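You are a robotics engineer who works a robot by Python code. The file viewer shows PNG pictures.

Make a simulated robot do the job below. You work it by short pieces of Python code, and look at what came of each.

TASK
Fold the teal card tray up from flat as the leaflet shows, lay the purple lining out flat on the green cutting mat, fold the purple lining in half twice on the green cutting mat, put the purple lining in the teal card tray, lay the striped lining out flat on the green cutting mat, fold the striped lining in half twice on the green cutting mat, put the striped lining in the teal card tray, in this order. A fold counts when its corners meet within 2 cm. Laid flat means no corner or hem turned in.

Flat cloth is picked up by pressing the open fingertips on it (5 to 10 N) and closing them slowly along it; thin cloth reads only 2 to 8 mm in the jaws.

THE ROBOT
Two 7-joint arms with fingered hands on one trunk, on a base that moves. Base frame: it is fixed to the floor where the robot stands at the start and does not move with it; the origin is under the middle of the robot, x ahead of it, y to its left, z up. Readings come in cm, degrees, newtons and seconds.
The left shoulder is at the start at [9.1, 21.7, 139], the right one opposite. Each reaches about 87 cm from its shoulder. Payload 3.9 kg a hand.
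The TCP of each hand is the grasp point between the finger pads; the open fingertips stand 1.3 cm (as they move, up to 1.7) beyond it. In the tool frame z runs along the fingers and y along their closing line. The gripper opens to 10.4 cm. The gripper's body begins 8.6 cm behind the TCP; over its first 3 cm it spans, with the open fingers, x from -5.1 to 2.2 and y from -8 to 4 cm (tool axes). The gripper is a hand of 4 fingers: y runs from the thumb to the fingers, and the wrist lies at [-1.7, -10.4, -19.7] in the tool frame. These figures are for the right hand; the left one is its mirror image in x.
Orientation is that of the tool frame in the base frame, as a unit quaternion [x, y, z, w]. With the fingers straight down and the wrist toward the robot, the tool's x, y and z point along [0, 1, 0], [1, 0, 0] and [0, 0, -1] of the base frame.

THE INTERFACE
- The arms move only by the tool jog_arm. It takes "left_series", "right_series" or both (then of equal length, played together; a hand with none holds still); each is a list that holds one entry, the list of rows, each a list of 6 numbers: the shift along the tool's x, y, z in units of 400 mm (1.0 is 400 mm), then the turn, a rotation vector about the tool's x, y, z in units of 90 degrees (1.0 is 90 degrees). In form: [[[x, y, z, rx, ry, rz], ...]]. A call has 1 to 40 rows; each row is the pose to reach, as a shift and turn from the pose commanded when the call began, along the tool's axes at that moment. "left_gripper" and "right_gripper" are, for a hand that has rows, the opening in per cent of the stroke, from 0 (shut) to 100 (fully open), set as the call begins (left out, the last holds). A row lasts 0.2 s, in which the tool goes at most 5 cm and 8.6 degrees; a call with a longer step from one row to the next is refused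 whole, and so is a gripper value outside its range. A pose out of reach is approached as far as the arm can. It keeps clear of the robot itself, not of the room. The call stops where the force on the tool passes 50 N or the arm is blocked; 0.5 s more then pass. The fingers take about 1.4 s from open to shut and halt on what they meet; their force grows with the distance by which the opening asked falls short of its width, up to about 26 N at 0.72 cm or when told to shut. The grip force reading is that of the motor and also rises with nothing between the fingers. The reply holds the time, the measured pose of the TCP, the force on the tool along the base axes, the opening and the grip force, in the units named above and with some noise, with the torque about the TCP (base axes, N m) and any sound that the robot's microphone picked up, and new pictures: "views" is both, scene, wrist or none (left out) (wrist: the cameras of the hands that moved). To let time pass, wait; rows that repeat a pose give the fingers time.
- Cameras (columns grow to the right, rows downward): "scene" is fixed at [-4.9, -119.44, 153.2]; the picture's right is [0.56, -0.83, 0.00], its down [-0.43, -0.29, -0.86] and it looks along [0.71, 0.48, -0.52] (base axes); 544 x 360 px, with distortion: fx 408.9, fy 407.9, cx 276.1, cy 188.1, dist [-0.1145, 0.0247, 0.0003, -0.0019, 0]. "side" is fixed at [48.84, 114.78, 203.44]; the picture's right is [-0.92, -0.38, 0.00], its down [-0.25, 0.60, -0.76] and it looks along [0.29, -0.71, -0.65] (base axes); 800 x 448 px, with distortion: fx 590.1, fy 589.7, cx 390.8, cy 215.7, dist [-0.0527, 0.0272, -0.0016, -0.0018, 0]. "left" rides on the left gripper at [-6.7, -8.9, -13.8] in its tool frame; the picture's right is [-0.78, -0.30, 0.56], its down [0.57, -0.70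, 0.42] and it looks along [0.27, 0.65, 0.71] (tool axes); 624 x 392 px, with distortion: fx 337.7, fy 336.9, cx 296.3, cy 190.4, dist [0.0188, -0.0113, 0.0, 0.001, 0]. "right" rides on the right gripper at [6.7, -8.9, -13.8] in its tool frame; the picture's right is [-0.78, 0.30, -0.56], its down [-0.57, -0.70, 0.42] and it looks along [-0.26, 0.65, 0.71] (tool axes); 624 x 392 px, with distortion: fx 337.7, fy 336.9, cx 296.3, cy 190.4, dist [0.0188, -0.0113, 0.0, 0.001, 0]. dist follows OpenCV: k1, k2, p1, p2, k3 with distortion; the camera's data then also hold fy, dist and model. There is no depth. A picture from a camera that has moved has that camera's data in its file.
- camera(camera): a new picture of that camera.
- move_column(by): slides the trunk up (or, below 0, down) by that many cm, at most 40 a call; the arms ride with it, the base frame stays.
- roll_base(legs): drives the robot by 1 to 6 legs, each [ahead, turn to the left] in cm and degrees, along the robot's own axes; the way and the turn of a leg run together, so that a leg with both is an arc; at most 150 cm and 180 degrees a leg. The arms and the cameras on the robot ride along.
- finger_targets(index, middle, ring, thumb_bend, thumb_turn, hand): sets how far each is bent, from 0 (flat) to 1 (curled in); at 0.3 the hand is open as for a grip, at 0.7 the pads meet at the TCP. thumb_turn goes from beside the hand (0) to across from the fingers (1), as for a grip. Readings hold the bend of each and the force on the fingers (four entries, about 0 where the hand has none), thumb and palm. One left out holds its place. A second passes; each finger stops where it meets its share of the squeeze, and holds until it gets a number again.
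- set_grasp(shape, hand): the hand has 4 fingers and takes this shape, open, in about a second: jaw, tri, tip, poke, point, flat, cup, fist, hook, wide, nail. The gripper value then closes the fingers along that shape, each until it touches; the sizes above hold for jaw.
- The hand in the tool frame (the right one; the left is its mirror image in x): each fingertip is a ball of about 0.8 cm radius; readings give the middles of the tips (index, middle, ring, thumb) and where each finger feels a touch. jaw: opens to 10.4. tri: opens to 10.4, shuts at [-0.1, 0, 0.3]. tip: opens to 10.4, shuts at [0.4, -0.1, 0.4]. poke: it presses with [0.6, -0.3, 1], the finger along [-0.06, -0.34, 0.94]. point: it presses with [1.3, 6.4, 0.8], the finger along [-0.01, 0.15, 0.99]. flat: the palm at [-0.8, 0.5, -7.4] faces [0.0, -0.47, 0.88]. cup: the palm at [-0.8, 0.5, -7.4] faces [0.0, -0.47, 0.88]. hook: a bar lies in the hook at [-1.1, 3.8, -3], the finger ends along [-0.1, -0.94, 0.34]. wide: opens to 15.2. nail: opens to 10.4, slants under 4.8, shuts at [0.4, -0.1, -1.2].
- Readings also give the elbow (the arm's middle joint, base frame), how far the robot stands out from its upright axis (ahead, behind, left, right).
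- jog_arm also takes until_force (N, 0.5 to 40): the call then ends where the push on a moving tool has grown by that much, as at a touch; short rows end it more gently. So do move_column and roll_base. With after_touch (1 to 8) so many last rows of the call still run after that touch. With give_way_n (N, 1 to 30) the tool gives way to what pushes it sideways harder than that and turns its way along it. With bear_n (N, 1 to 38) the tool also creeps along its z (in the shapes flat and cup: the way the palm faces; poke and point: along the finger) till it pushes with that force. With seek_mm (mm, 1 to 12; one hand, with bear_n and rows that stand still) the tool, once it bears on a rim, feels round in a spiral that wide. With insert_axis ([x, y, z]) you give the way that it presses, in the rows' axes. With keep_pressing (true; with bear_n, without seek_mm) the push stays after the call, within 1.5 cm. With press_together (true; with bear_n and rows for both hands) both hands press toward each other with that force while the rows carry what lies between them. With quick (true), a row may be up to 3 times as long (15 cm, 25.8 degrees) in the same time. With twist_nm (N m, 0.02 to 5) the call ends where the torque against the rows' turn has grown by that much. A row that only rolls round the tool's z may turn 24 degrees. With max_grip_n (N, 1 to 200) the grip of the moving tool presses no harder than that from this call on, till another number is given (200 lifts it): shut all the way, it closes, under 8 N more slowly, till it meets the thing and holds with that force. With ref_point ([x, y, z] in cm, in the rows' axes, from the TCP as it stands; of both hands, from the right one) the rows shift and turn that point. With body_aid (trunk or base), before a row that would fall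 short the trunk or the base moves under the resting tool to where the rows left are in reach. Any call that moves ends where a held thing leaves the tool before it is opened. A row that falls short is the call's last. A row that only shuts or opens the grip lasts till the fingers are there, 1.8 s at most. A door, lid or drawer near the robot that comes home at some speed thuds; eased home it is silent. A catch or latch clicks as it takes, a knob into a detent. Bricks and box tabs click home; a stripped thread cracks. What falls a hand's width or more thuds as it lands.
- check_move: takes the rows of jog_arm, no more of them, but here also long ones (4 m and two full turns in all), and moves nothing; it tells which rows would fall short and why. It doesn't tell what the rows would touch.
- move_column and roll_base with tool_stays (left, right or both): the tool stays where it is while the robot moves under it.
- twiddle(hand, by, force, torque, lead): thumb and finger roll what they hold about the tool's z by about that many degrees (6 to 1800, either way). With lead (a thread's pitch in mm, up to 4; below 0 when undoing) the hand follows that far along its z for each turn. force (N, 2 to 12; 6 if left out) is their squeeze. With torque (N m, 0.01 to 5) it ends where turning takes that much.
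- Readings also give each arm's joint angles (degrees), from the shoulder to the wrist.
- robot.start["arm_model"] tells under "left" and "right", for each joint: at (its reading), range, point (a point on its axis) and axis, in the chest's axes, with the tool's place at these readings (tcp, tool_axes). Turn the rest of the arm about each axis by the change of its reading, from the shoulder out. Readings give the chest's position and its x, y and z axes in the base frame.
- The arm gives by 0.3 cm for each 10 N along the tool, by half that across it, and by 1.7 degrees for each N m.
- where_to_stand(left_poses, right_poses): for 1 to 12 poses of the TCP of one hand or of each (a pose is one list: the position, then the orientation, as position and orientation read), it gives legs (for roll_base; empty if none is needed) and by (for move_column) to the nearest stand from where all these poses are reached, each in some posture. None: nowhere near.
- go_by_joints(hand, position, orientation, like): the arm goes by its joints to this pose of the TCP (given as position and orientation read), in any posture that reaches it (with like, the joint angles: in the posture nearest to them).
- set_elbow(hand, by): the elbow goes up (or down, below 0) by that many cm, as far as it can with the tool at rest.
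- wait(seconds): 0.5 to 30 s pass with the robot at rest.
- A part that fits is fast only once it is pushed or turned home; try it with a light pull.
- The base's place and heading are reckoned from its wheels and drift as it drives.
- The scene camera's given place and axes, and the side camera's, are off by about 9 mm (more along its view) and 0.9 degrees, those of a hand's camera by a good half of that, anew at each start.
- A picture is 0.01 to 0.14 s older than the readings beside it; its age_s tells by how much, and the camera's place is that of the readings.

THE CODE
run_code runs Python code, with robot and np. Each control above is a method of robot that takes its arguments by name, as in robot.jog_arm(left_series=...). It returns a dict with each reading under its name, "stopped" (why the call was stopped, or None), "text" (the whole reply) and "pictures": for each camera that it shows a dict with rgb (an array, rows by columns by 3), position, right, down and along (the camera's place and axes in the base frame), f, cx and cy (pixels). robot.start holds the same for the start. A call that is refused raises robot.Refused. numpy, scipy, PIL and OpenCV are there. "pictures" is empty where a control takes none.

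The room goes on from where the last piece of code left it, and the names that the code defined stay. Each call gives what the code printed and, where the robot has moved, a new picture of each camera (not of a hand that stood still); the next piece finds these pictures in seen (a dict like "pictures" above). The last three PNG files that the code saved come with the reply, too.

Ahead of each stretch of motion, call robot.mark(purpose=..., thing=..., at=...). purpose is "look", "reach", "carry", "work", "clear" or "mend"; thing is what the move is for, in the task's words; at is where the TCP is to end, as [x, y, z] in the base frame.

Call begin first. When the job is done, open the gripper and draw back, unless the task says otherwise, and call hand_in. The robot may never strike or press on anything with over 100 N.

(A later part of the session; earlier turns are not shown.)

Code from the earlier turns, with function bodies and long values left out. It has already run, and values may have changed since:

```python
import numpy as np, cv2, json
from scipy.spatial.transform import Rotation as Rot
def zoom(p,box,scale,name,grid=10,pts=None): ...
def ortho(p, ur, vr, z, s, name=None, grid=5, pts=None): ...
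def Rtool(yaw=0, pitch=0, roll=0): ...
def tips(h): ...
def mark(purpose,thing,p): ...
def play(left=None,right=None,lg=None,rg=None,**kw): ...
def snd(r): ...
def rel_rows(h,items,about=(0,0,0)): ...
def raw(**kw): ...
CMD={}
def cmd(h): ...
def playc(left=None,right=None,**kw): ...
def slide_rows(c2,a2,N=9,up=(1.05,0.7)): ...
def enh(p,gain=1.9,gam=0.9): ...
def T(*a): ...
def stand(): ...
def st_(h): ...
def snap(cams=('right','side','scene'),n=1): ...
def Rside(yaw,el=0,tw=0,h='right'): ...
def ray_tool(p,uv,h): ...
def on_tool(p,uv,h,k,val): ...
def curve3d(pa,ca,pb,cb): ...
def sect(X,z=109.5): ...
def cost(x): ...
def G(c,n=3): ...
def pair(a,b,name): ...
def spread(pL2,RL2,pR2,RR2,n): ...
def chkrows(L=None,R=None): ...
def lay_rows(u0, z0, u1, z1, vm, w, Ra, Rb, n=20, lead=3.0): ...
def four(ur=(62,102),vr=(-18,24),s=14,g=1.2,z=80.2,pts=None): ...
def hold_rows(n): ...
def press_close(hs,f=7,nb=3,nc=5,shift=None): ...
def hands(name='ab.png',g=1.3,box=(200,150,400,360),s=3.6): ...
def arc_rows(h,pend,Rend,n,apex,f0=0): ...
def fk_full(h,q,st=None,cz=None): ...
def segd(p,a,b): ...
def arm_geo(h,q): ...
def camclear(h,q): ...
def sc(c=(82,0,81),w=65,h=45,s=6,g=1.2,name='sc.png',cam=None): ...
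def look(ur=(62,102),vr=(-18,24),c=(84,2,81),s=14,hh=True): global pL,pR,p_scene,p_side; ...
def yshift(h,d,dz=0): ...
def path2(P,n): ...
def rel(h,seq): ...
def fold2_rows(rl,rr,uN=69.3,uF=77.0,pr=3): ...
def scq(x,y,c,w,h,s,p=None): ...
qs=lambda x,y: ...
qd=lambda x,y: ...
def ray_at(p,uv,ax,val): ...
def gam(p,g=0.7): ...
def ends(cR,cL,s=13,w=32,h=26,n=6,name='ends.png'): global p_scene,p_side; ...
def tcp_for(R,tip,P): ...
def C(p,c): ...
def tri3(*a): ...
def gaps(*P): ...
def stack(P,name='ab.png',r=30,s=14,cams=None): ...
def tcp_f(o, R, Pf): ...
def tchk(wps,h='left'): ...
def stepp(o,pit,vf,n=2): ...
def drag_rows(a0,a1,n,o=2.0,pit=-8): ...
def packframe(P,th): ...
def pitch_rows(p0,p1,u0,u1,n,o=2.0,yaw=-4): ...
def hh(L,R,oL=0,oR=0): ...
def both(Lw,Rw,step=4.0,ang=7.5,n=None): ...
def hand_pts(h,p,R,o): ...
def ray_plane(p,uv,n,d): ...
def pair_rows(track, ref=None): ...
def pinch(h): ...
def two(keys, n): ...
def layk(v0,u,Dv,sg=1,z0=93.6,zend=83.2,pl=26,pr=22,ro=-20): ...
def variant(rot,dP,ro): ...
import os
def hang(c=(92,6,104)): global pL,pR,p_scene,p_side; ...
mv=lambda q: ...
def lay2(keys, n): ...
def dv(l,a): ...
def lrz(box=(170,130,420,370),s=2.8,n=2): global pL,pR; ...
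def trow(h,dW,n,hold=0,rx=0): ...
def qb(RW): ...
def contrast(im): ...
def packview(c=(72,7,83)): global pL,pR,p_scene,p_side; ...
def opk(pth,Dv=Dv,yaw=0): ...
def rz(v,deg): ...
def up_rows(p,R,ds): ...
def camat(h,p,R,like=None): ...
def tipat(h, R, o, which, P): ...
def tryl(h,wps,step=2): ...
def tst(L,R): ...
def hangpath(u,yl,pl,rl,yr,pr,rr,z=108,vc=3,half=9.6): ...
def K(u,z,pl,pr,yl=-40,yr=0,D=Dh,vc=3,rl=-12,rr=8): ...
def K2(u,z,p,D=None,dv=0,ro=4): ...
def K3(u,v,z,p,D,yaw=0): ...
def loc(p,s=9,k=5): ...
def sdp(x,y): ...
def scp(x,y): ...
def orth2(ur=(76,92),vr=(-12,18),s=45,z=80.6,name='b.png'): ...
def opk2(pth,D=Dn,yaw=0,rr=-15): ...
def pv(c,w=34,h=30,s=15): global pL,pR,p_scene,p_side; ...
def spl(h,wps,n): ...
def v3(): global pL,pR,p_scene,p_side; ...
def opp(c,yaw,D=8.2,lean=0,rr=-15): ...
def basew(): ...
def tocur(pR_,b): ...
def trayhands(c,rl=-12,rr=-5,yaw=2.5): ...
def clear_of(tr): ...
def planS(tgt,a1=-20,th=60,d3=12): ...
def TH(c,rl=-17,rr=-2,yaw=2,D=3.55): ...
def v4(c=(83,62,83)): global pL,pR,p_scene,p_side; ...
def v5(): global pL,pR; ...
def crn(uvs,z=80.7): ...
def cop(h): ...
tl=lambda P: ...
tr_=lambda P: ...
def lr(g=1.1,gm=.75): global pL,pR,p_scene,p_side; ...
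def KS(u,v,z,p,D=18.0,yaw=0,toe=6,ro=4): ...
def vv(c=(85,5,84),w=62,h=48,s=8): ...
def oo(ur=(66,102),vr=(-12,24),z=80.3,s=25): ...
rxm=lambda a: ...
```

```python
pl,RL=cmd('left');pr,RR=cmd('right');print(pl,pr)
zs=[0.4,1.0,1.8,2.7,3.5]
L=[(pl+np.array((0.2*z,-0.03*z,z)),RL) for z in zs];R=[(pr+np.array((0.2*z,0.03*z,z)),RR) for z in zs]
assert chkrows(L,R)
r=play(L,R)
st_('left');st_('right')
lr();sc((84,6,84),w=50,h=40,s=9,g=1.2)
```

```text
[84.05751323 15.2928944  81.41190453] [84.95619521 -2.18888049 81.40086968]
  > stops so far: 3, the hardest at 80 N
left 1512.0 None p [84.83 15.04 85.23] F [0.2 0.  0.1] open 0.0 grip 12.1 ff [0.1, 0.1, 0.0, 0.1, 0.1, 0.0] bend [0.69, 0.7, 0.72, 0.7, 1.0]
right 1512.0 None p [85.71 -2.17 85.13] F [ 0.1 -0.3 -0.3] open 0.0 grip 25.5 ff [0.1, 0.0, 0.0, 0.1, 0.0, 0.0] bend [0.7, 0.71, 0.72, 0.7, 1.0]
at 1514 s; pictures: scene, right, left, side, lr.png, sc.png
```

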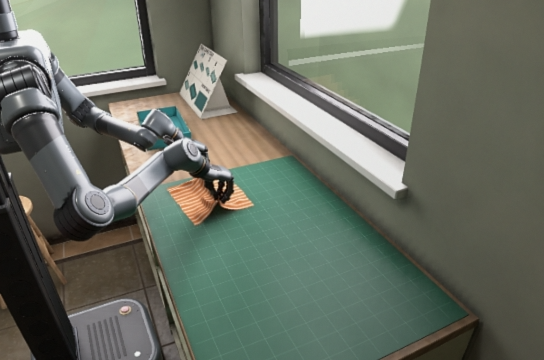

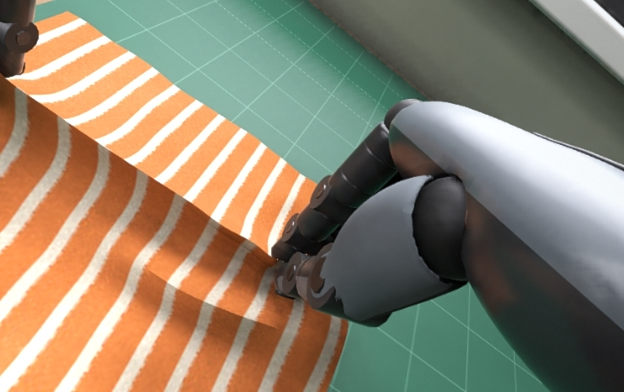

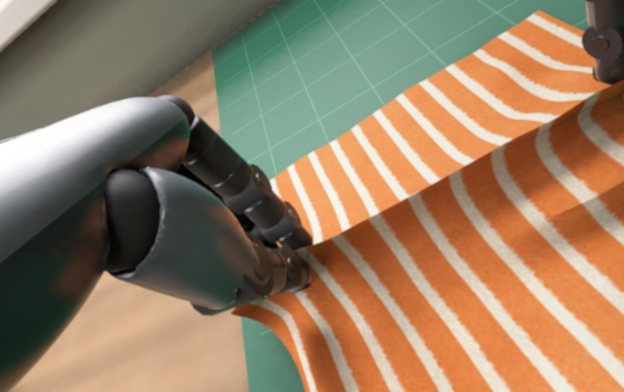

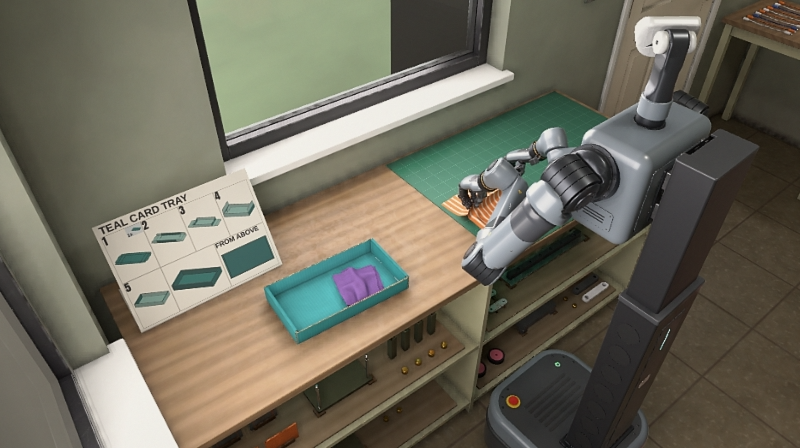

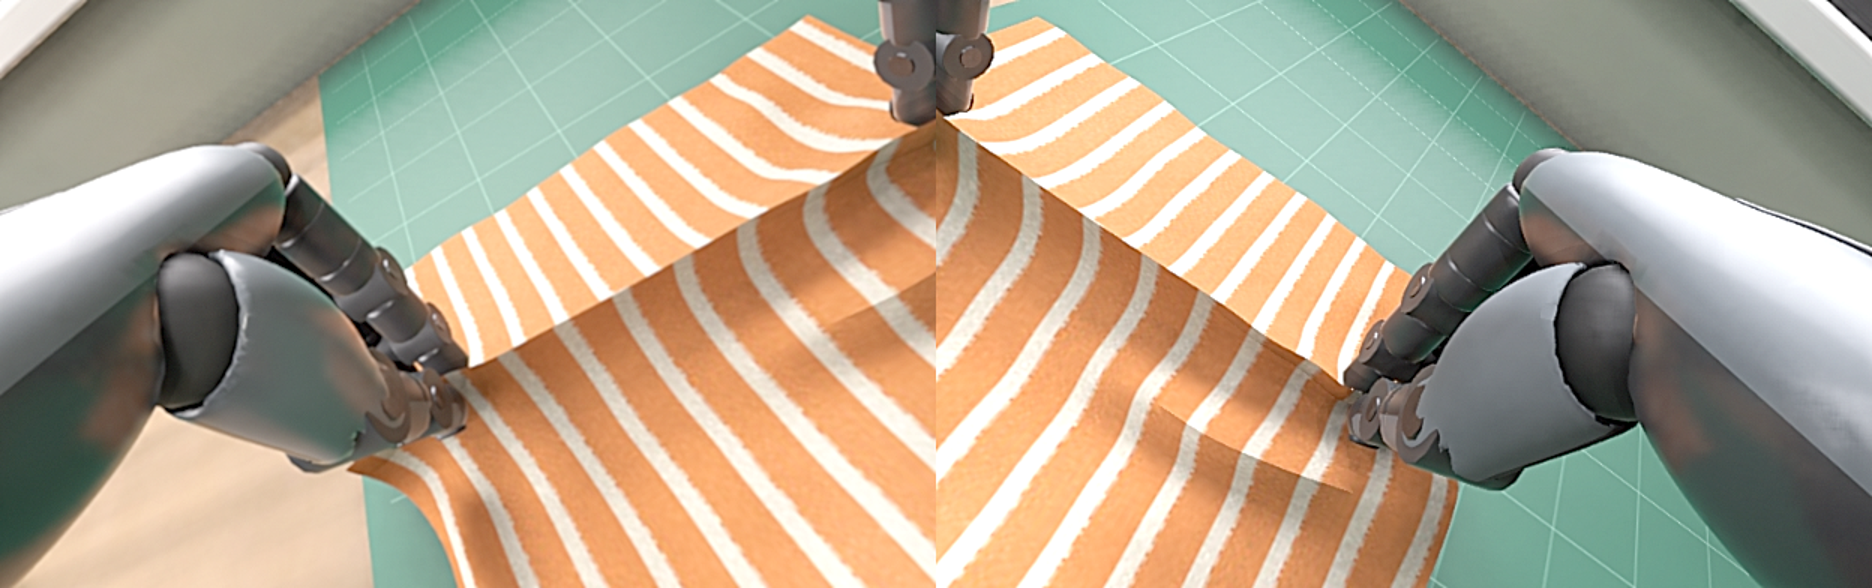

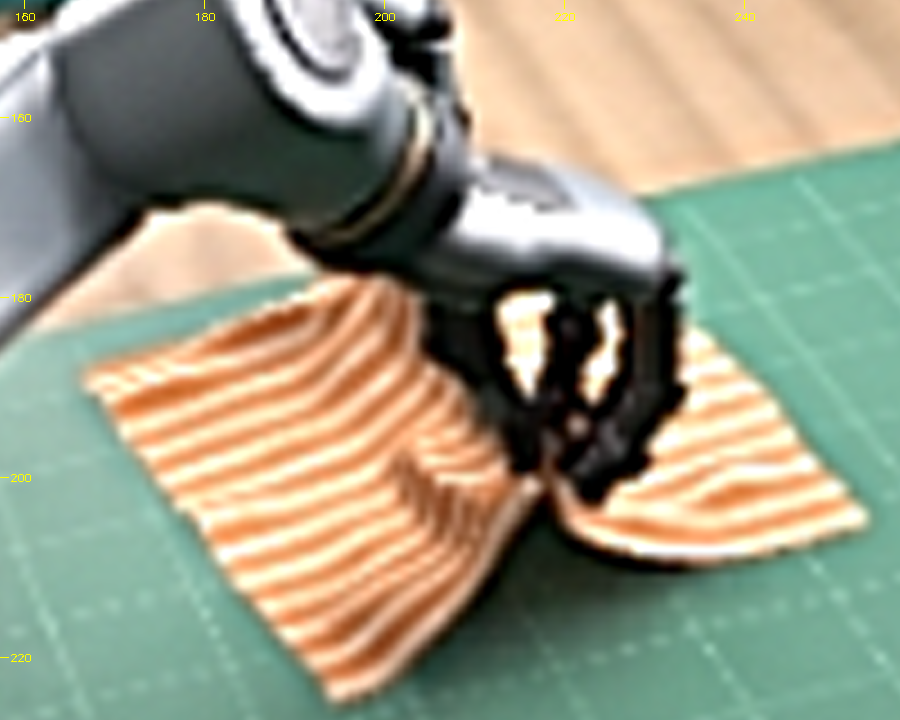

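```python
def KF(u,v,z,p,yaw,D=17.3):
    d=Rot.from_euler('z',yaw,degrees=True).apply((0,D,0))
    return ((u,v,z),d,Rtool(yaw+2.0,p,-6),Rtool(yaw+3.4,p,6))
print(cmd('left')[0]-cmd('right')[0])
L,R=lay2([KF(88,5.8,91,2,2),KF(91.5,5,96,2,0.5)],10);tst(L,R);assert chkrows(L,R)
mark('work','striped lining',(91.5,5,96))
r=play(L,R);st_('left');st_('right')
vv((90,5,88),w=45,h=42,s=10)
```

```text
[-0.87941792 17.20966078  0.1       ]
10 [] (1.0, 39, 39) 17.3
  > stops so far: 3, the hardest at 80 N
left 1516.5 None p [91.38 13.73 95.95] F [0.1 0.3 0.4] open 0.0 grip 11.7 ff [0.0, 0.0, 0.1, 0.1, 0.1, 0.0] bend [0.69, 0.7, 0.72, 0.7, 1.0]
right 1516.5 None p [91.63 -3.91 96.02] F [ 0.3  0.7 -0.7] open 0.0 grip 25.8 ff [0.0, 0.0, 0.1, 0.0, 0.0, 0.0] bend [0.7, 0.71, 0.72, 0.7, 1.0]
at 1518 s; pictures: scene, right, left, side, lr.png, a.png
```

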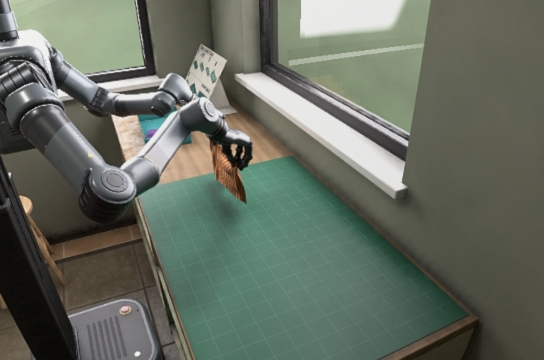

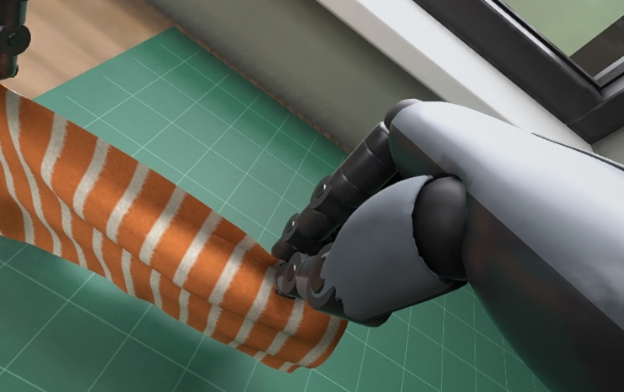

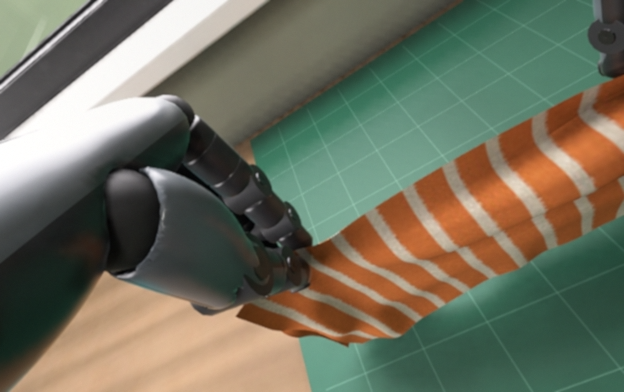

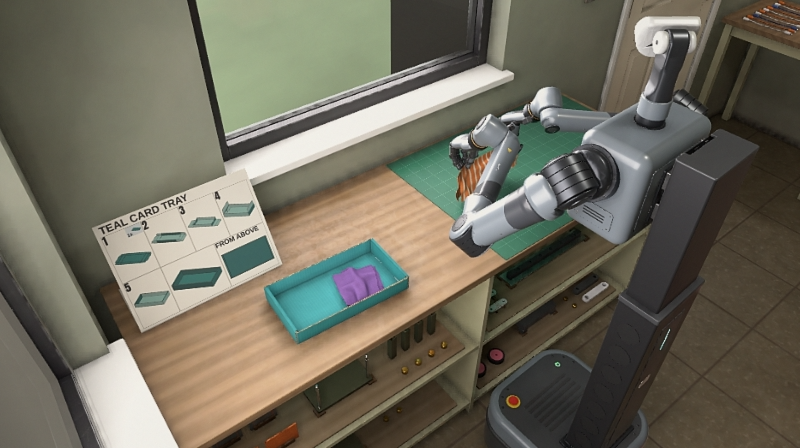

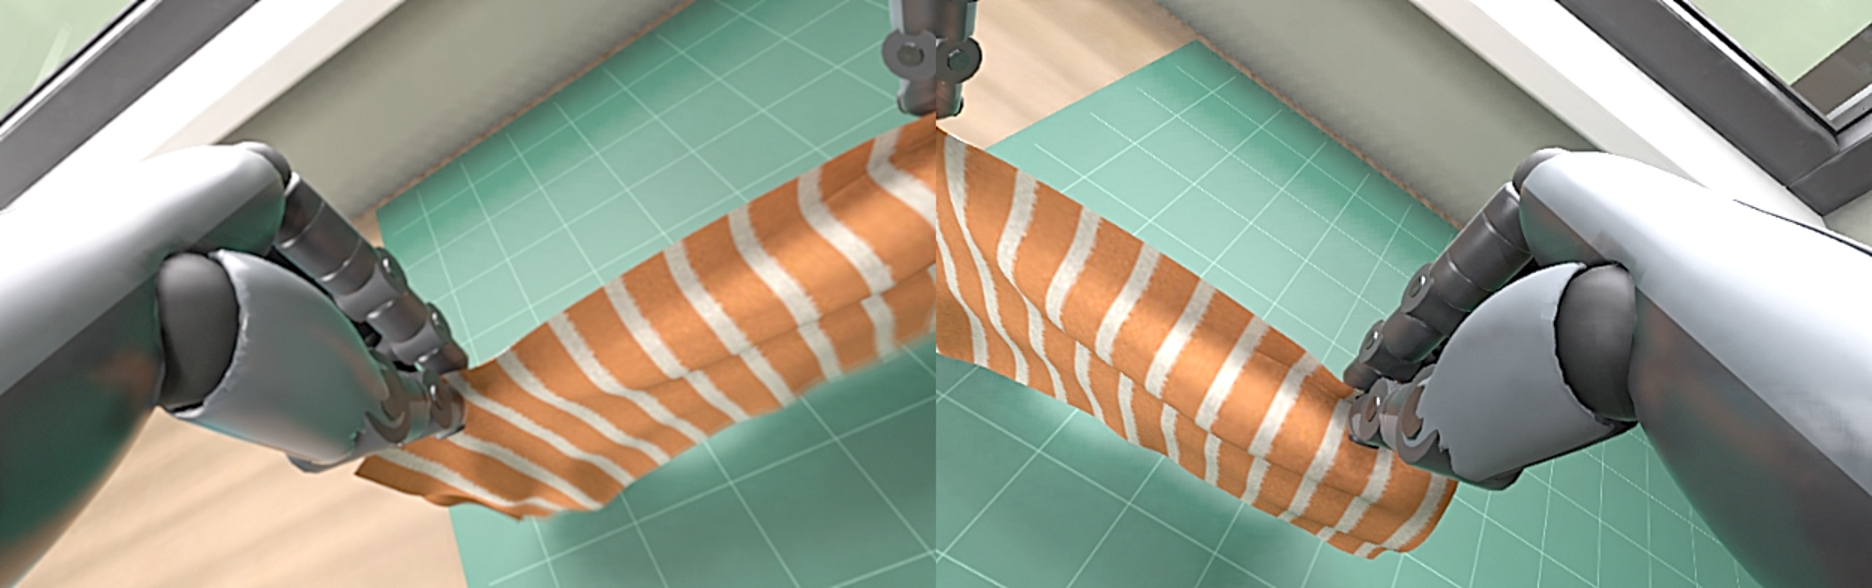

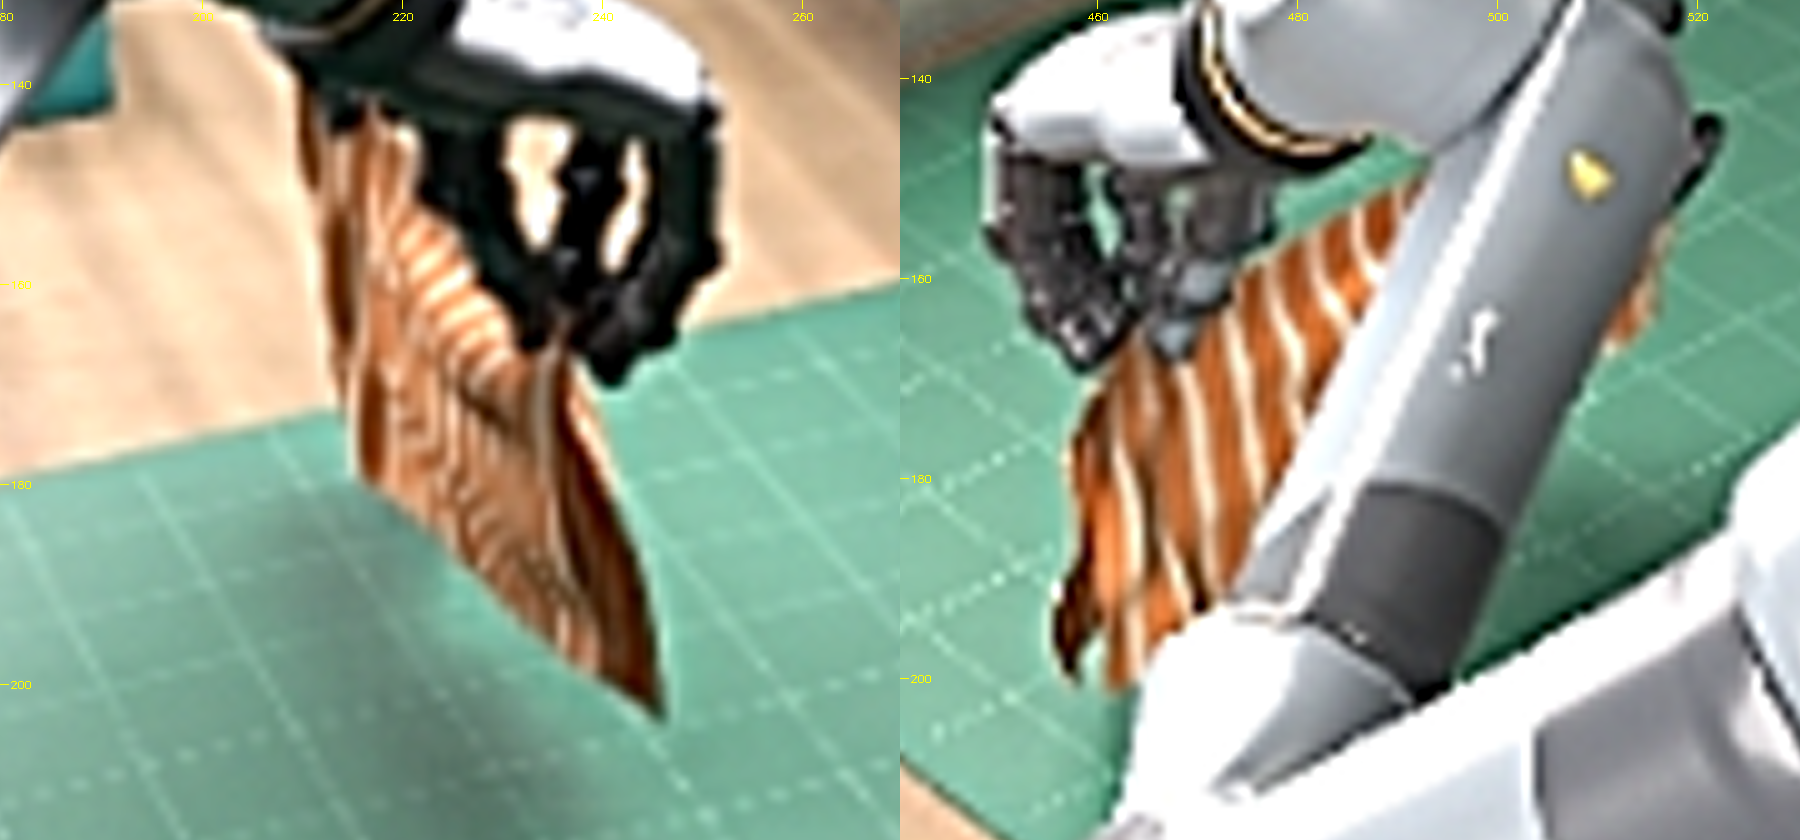

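```python
L,R=lay2([KF(90,5,94,3,0.5),KF(87.3,5,91.8,5,0.5),KF(82,5,87.3,9,0.5),KF(77.5,5,84.2,14,0.5),KF(76,5,82.9,16,0.5)],16);tst(L,R);assert chkrows(L,R)
mark('work','striped lining',(76,5,82.9))
r=play(L,R);st_('left');st_('right')
vv((83,5,83),w=50,h=42,s=10);oo((70,94),(-10,22),80.4,29)
```

```text
16 [] (1.1, 39, 39) 17.5
  > stops so far: 3, the hardest at 80 N
left 1521.7 None p [75.95 13.55 83.01] F [0.3 0.3 1.2] open 0.0 grip 11.9 ff [0.1, 0.1, 0.1, 0.0, 0.0, 0.1] bend [0.69, 0.7, 0.72, 0.7, 1.0]
right 1521.7 None p [76.18 -3.48 83.04] F [-0.8 -0.1  0.6] open 0.0 grip 26.4 ff [0.0, 0.1, 0.1, 0.0, 0.0, 0.0] bend [0.7, 0.71, 0.72, 0.7, 1.0]
at 1525 s; pictures: scene, right, left, side, lr.png, a.png, o.png
```

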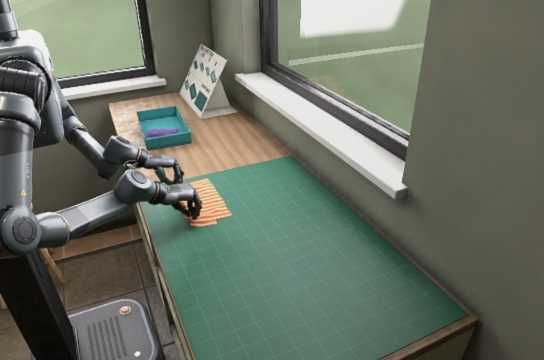

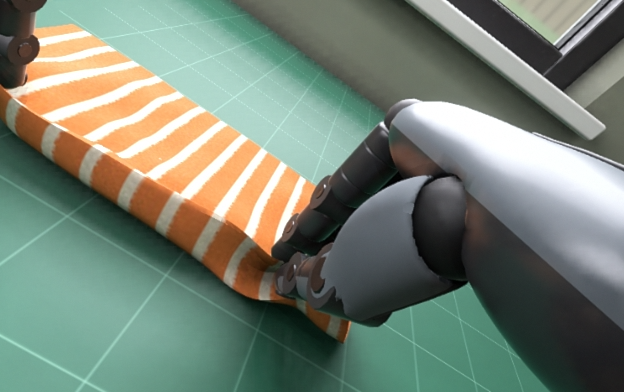

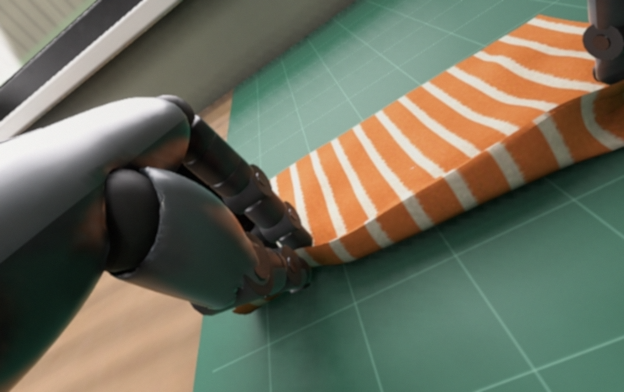

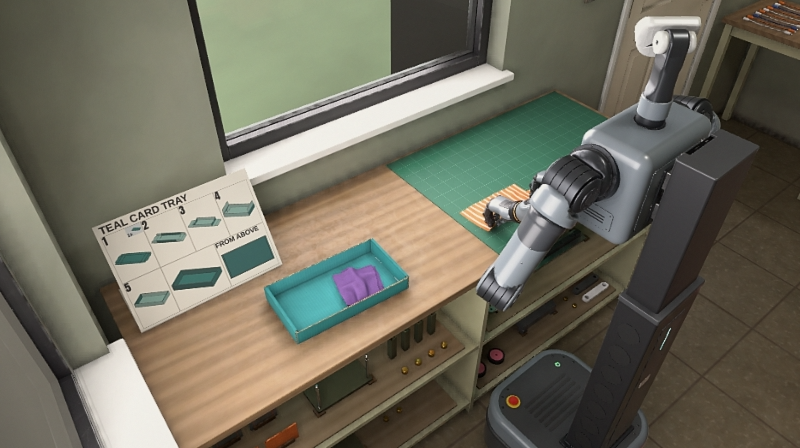

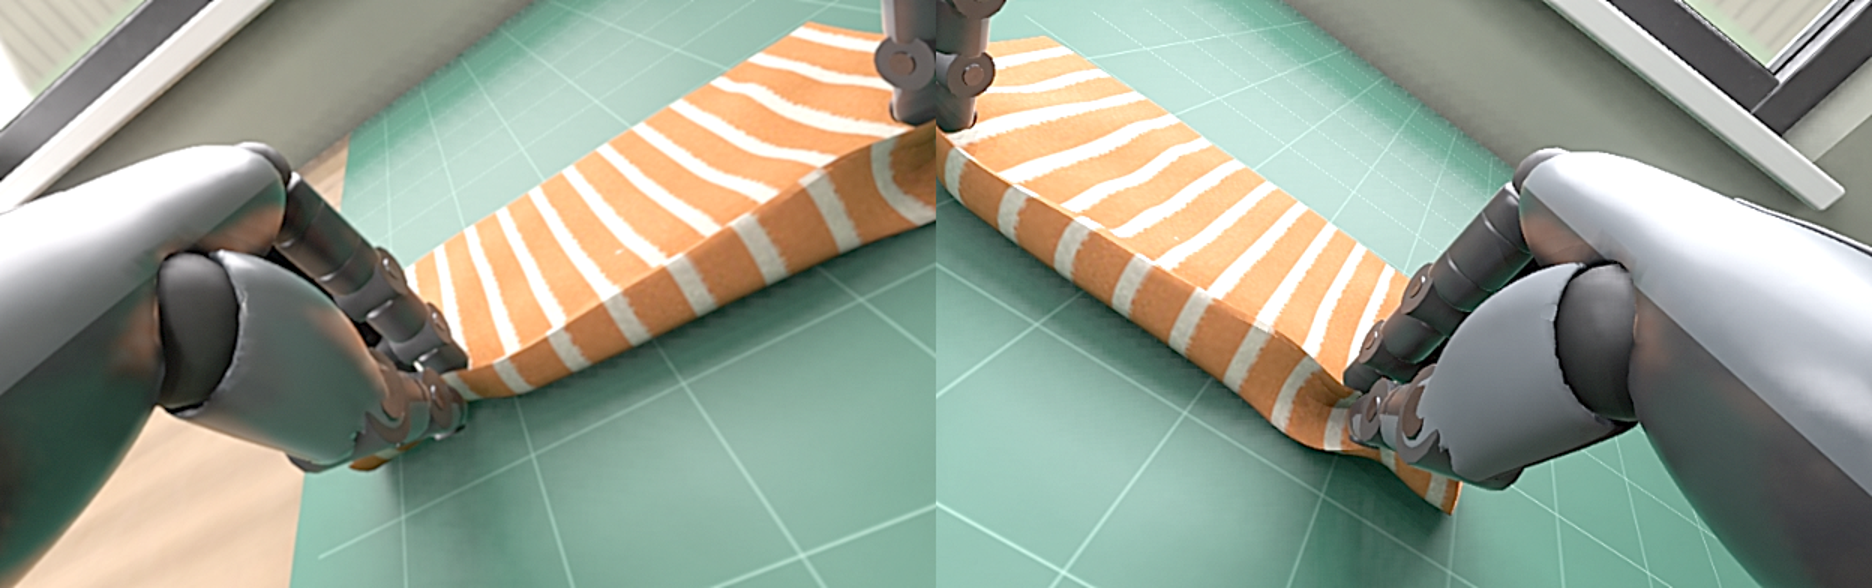

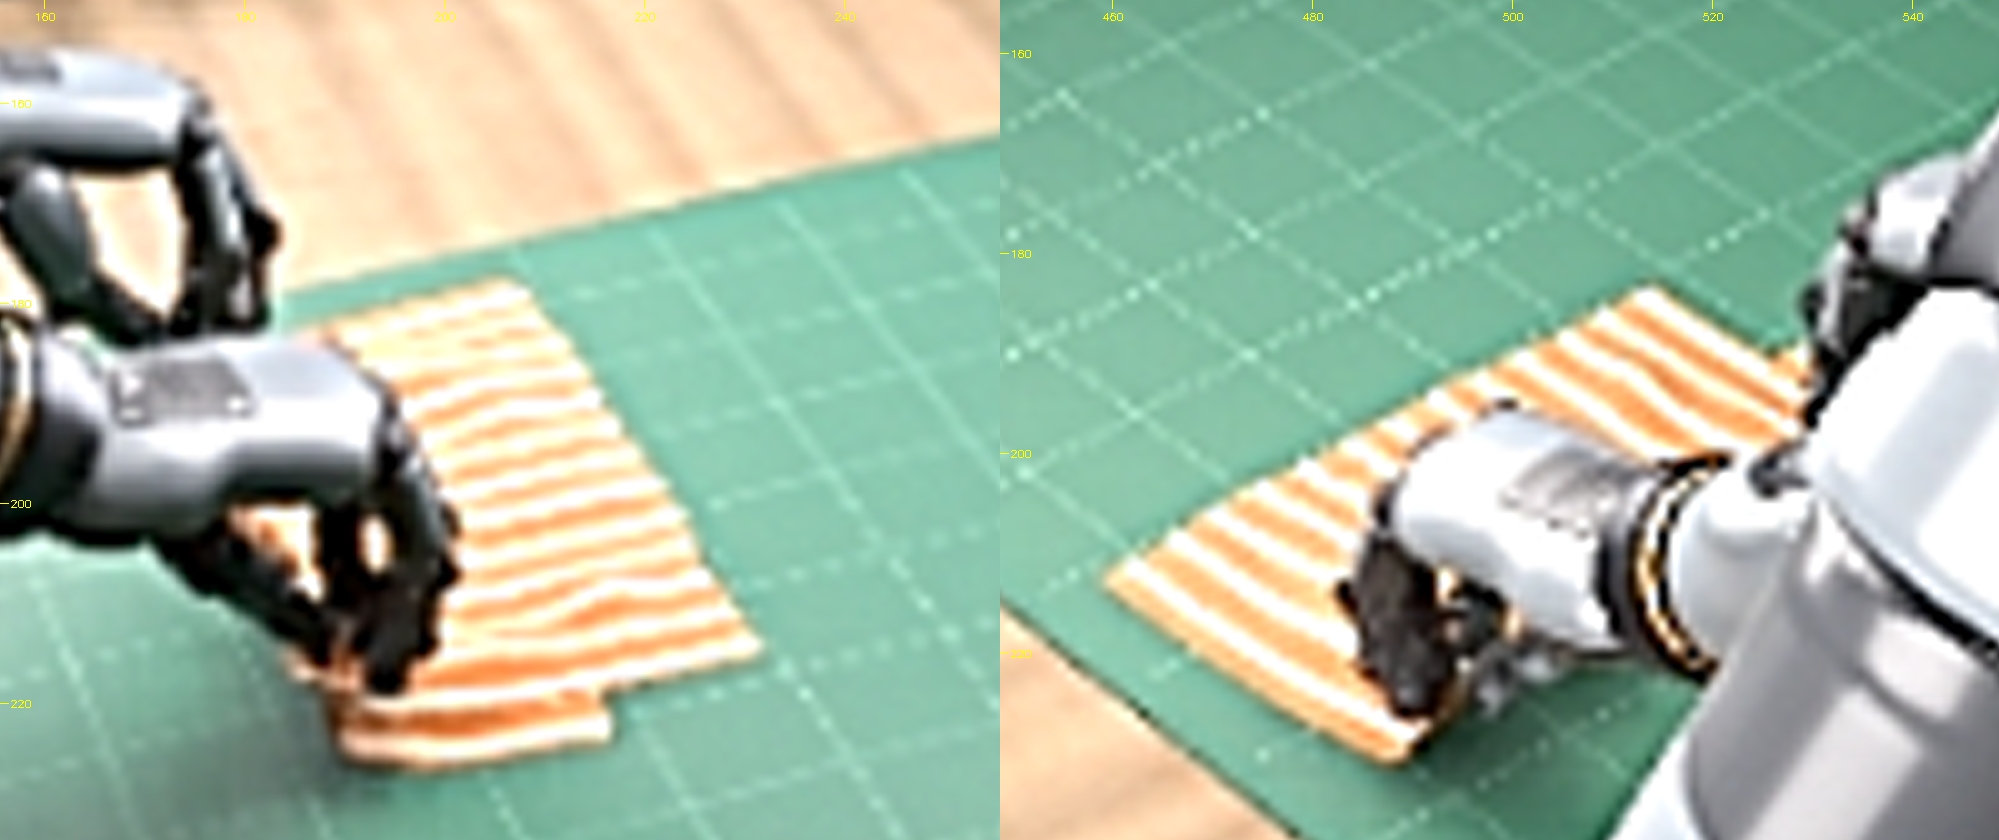

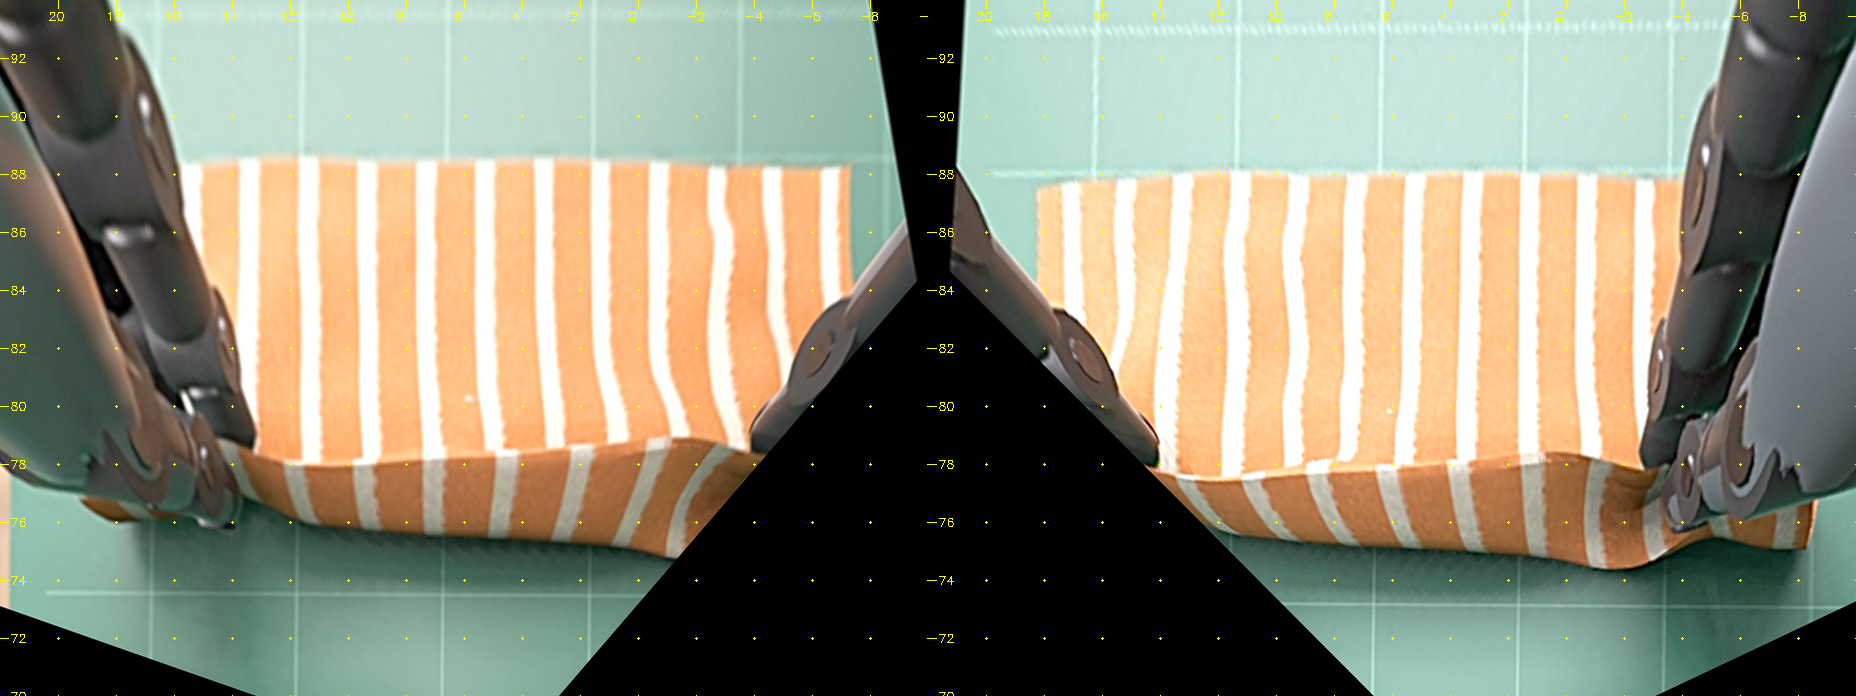

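```python
pL,pR,p_scene,p_side=snap(('left','right','scene','side'),20)
zoom(enh(p_scene,1.0),(178,195,238,235),18,'a_.png',10);zoom(enh(p_side,1.2),(452,175,540,240),10,'b_.png',10);pair('a_.png','b_.png','hd.png')
ortho(enh(p_scene,1.0),(70,94),(-14,22),80.3,26,'a_.png',2);ortho(enh(p_side,1.1),(70,94),(-14,22),80.3,26,'b_.png',2);pair('a_.png','b_.png','o.png');os.remove('a_.png');os.remove('b_.png')
```

```text
at 1525 s; pictures: hd.png, o.png
```

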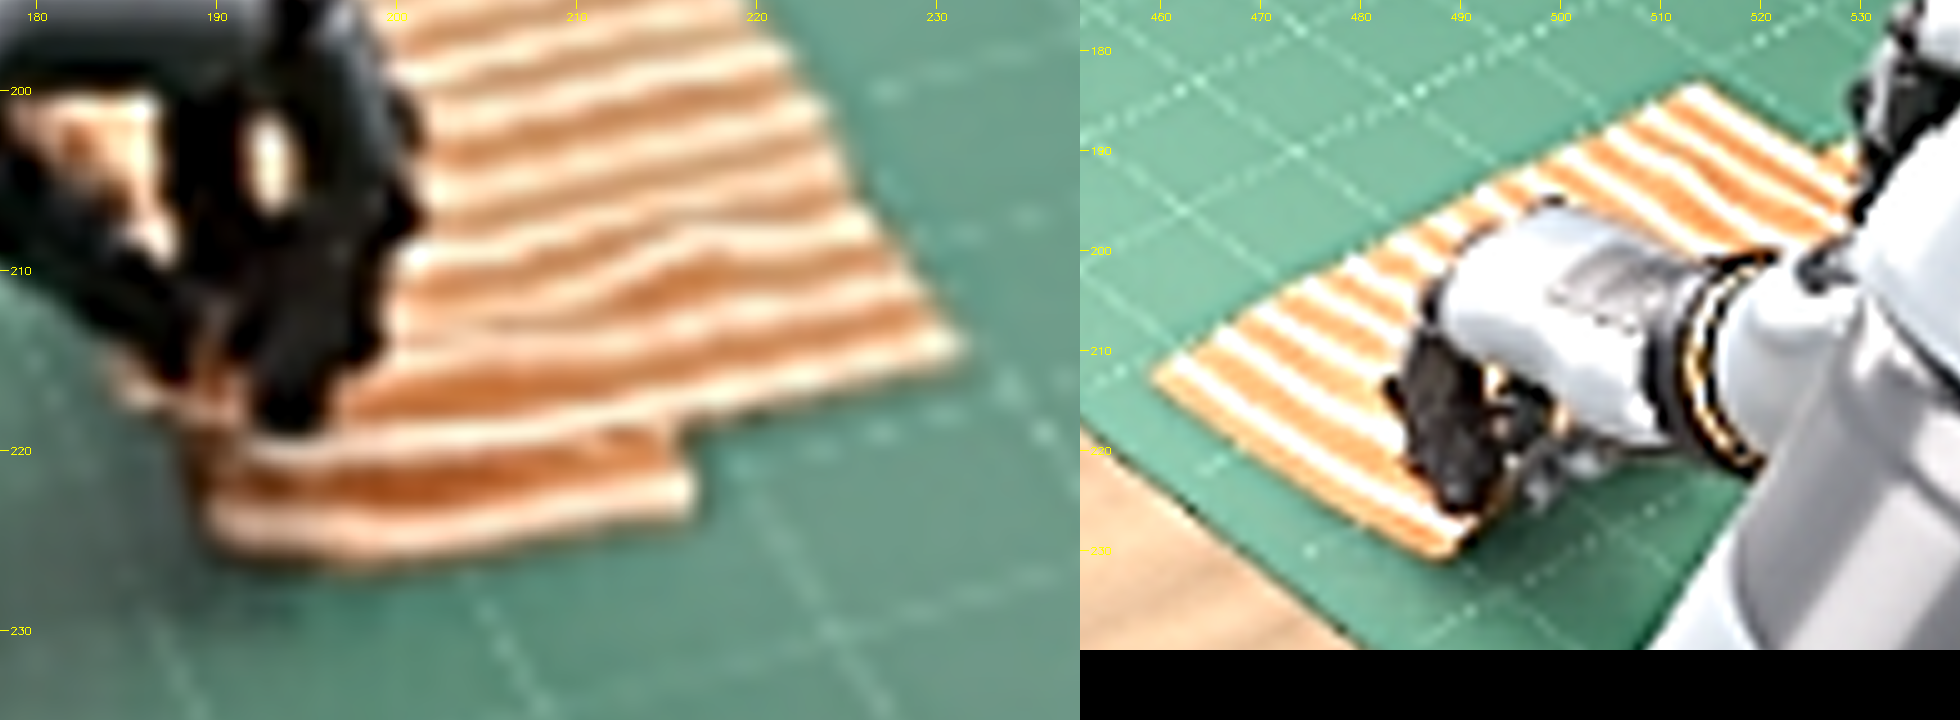

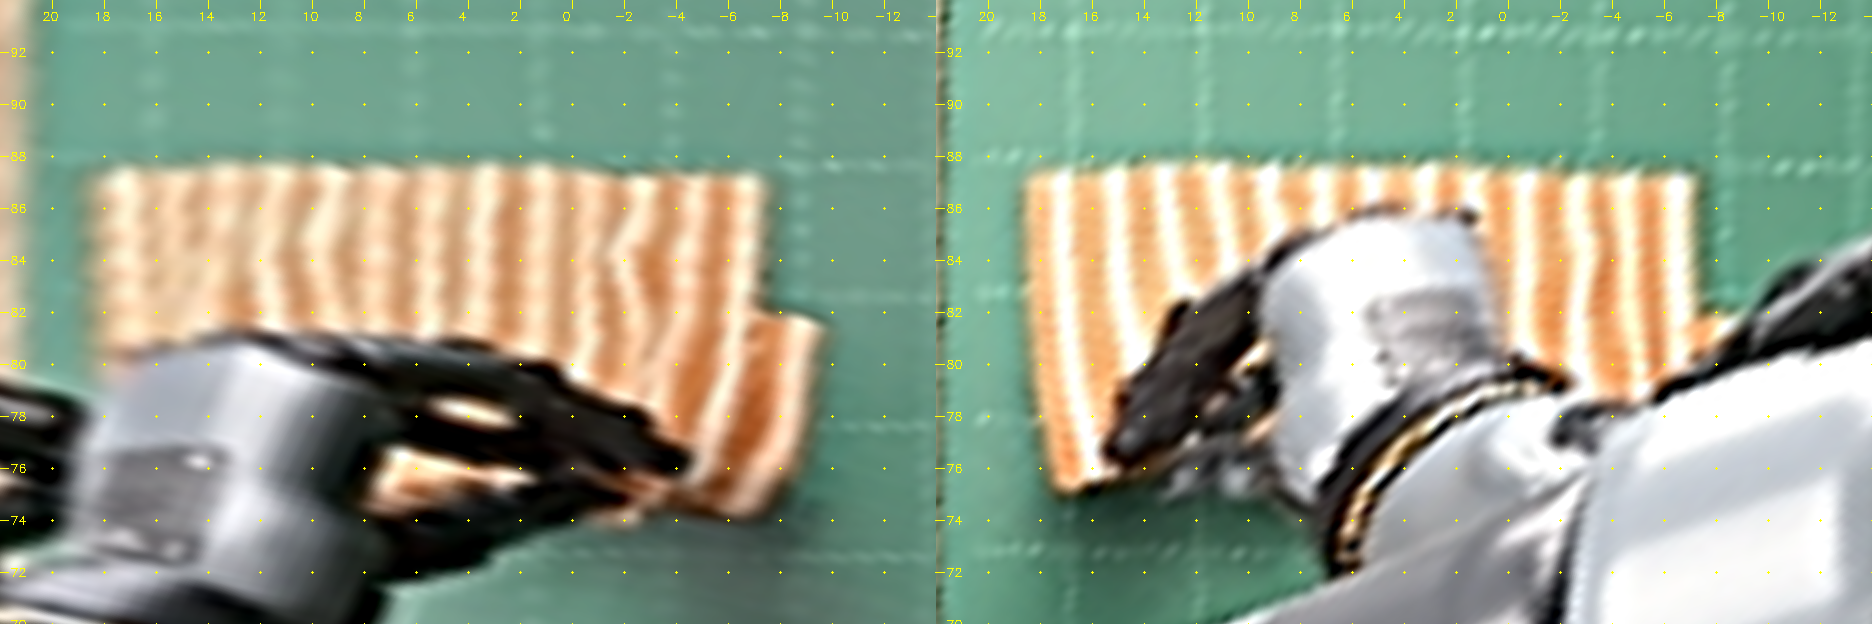

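```python
L,R=lay2([KF(76.5,5,86,10,0.5),KF(78.5,5,90,5,0.5)],8);tst(L,R);assert chkrows(L,R)
mark('mend','striped lining',(78.5,5,90))
r=play(L,R);st_('left');st_('right')
vv((81,5,85),w=45,h=42,s=10)
```

```text
8 [] (0.9, 39, 39) 17.3
  > stops so far: 3, the hardest at 80 N
left 1526.6 None p [78.46 13.6  89.9 ] F [-0.1  0.1 -0.2] open 0.0 grip 11.8 ff [0.0, 0.0, 0.0, 0.0, 0.1, 0.1] bend [0.69, 0.7, 0.72, 0.7, 1.0]
right 1526.6 None p [78.33 -3.59 89.8 ] F [0.3 0.2 0.7] open 0.0 grip 25.9 ff [0.1, 0.0, 0.1, 0.1, 0.0, 0.0] bend [0.7, 0.71, 0.72, 0.7, 1.0]
at 1527 s; pictures: scene, right, left, side, lr.png, a.png
```

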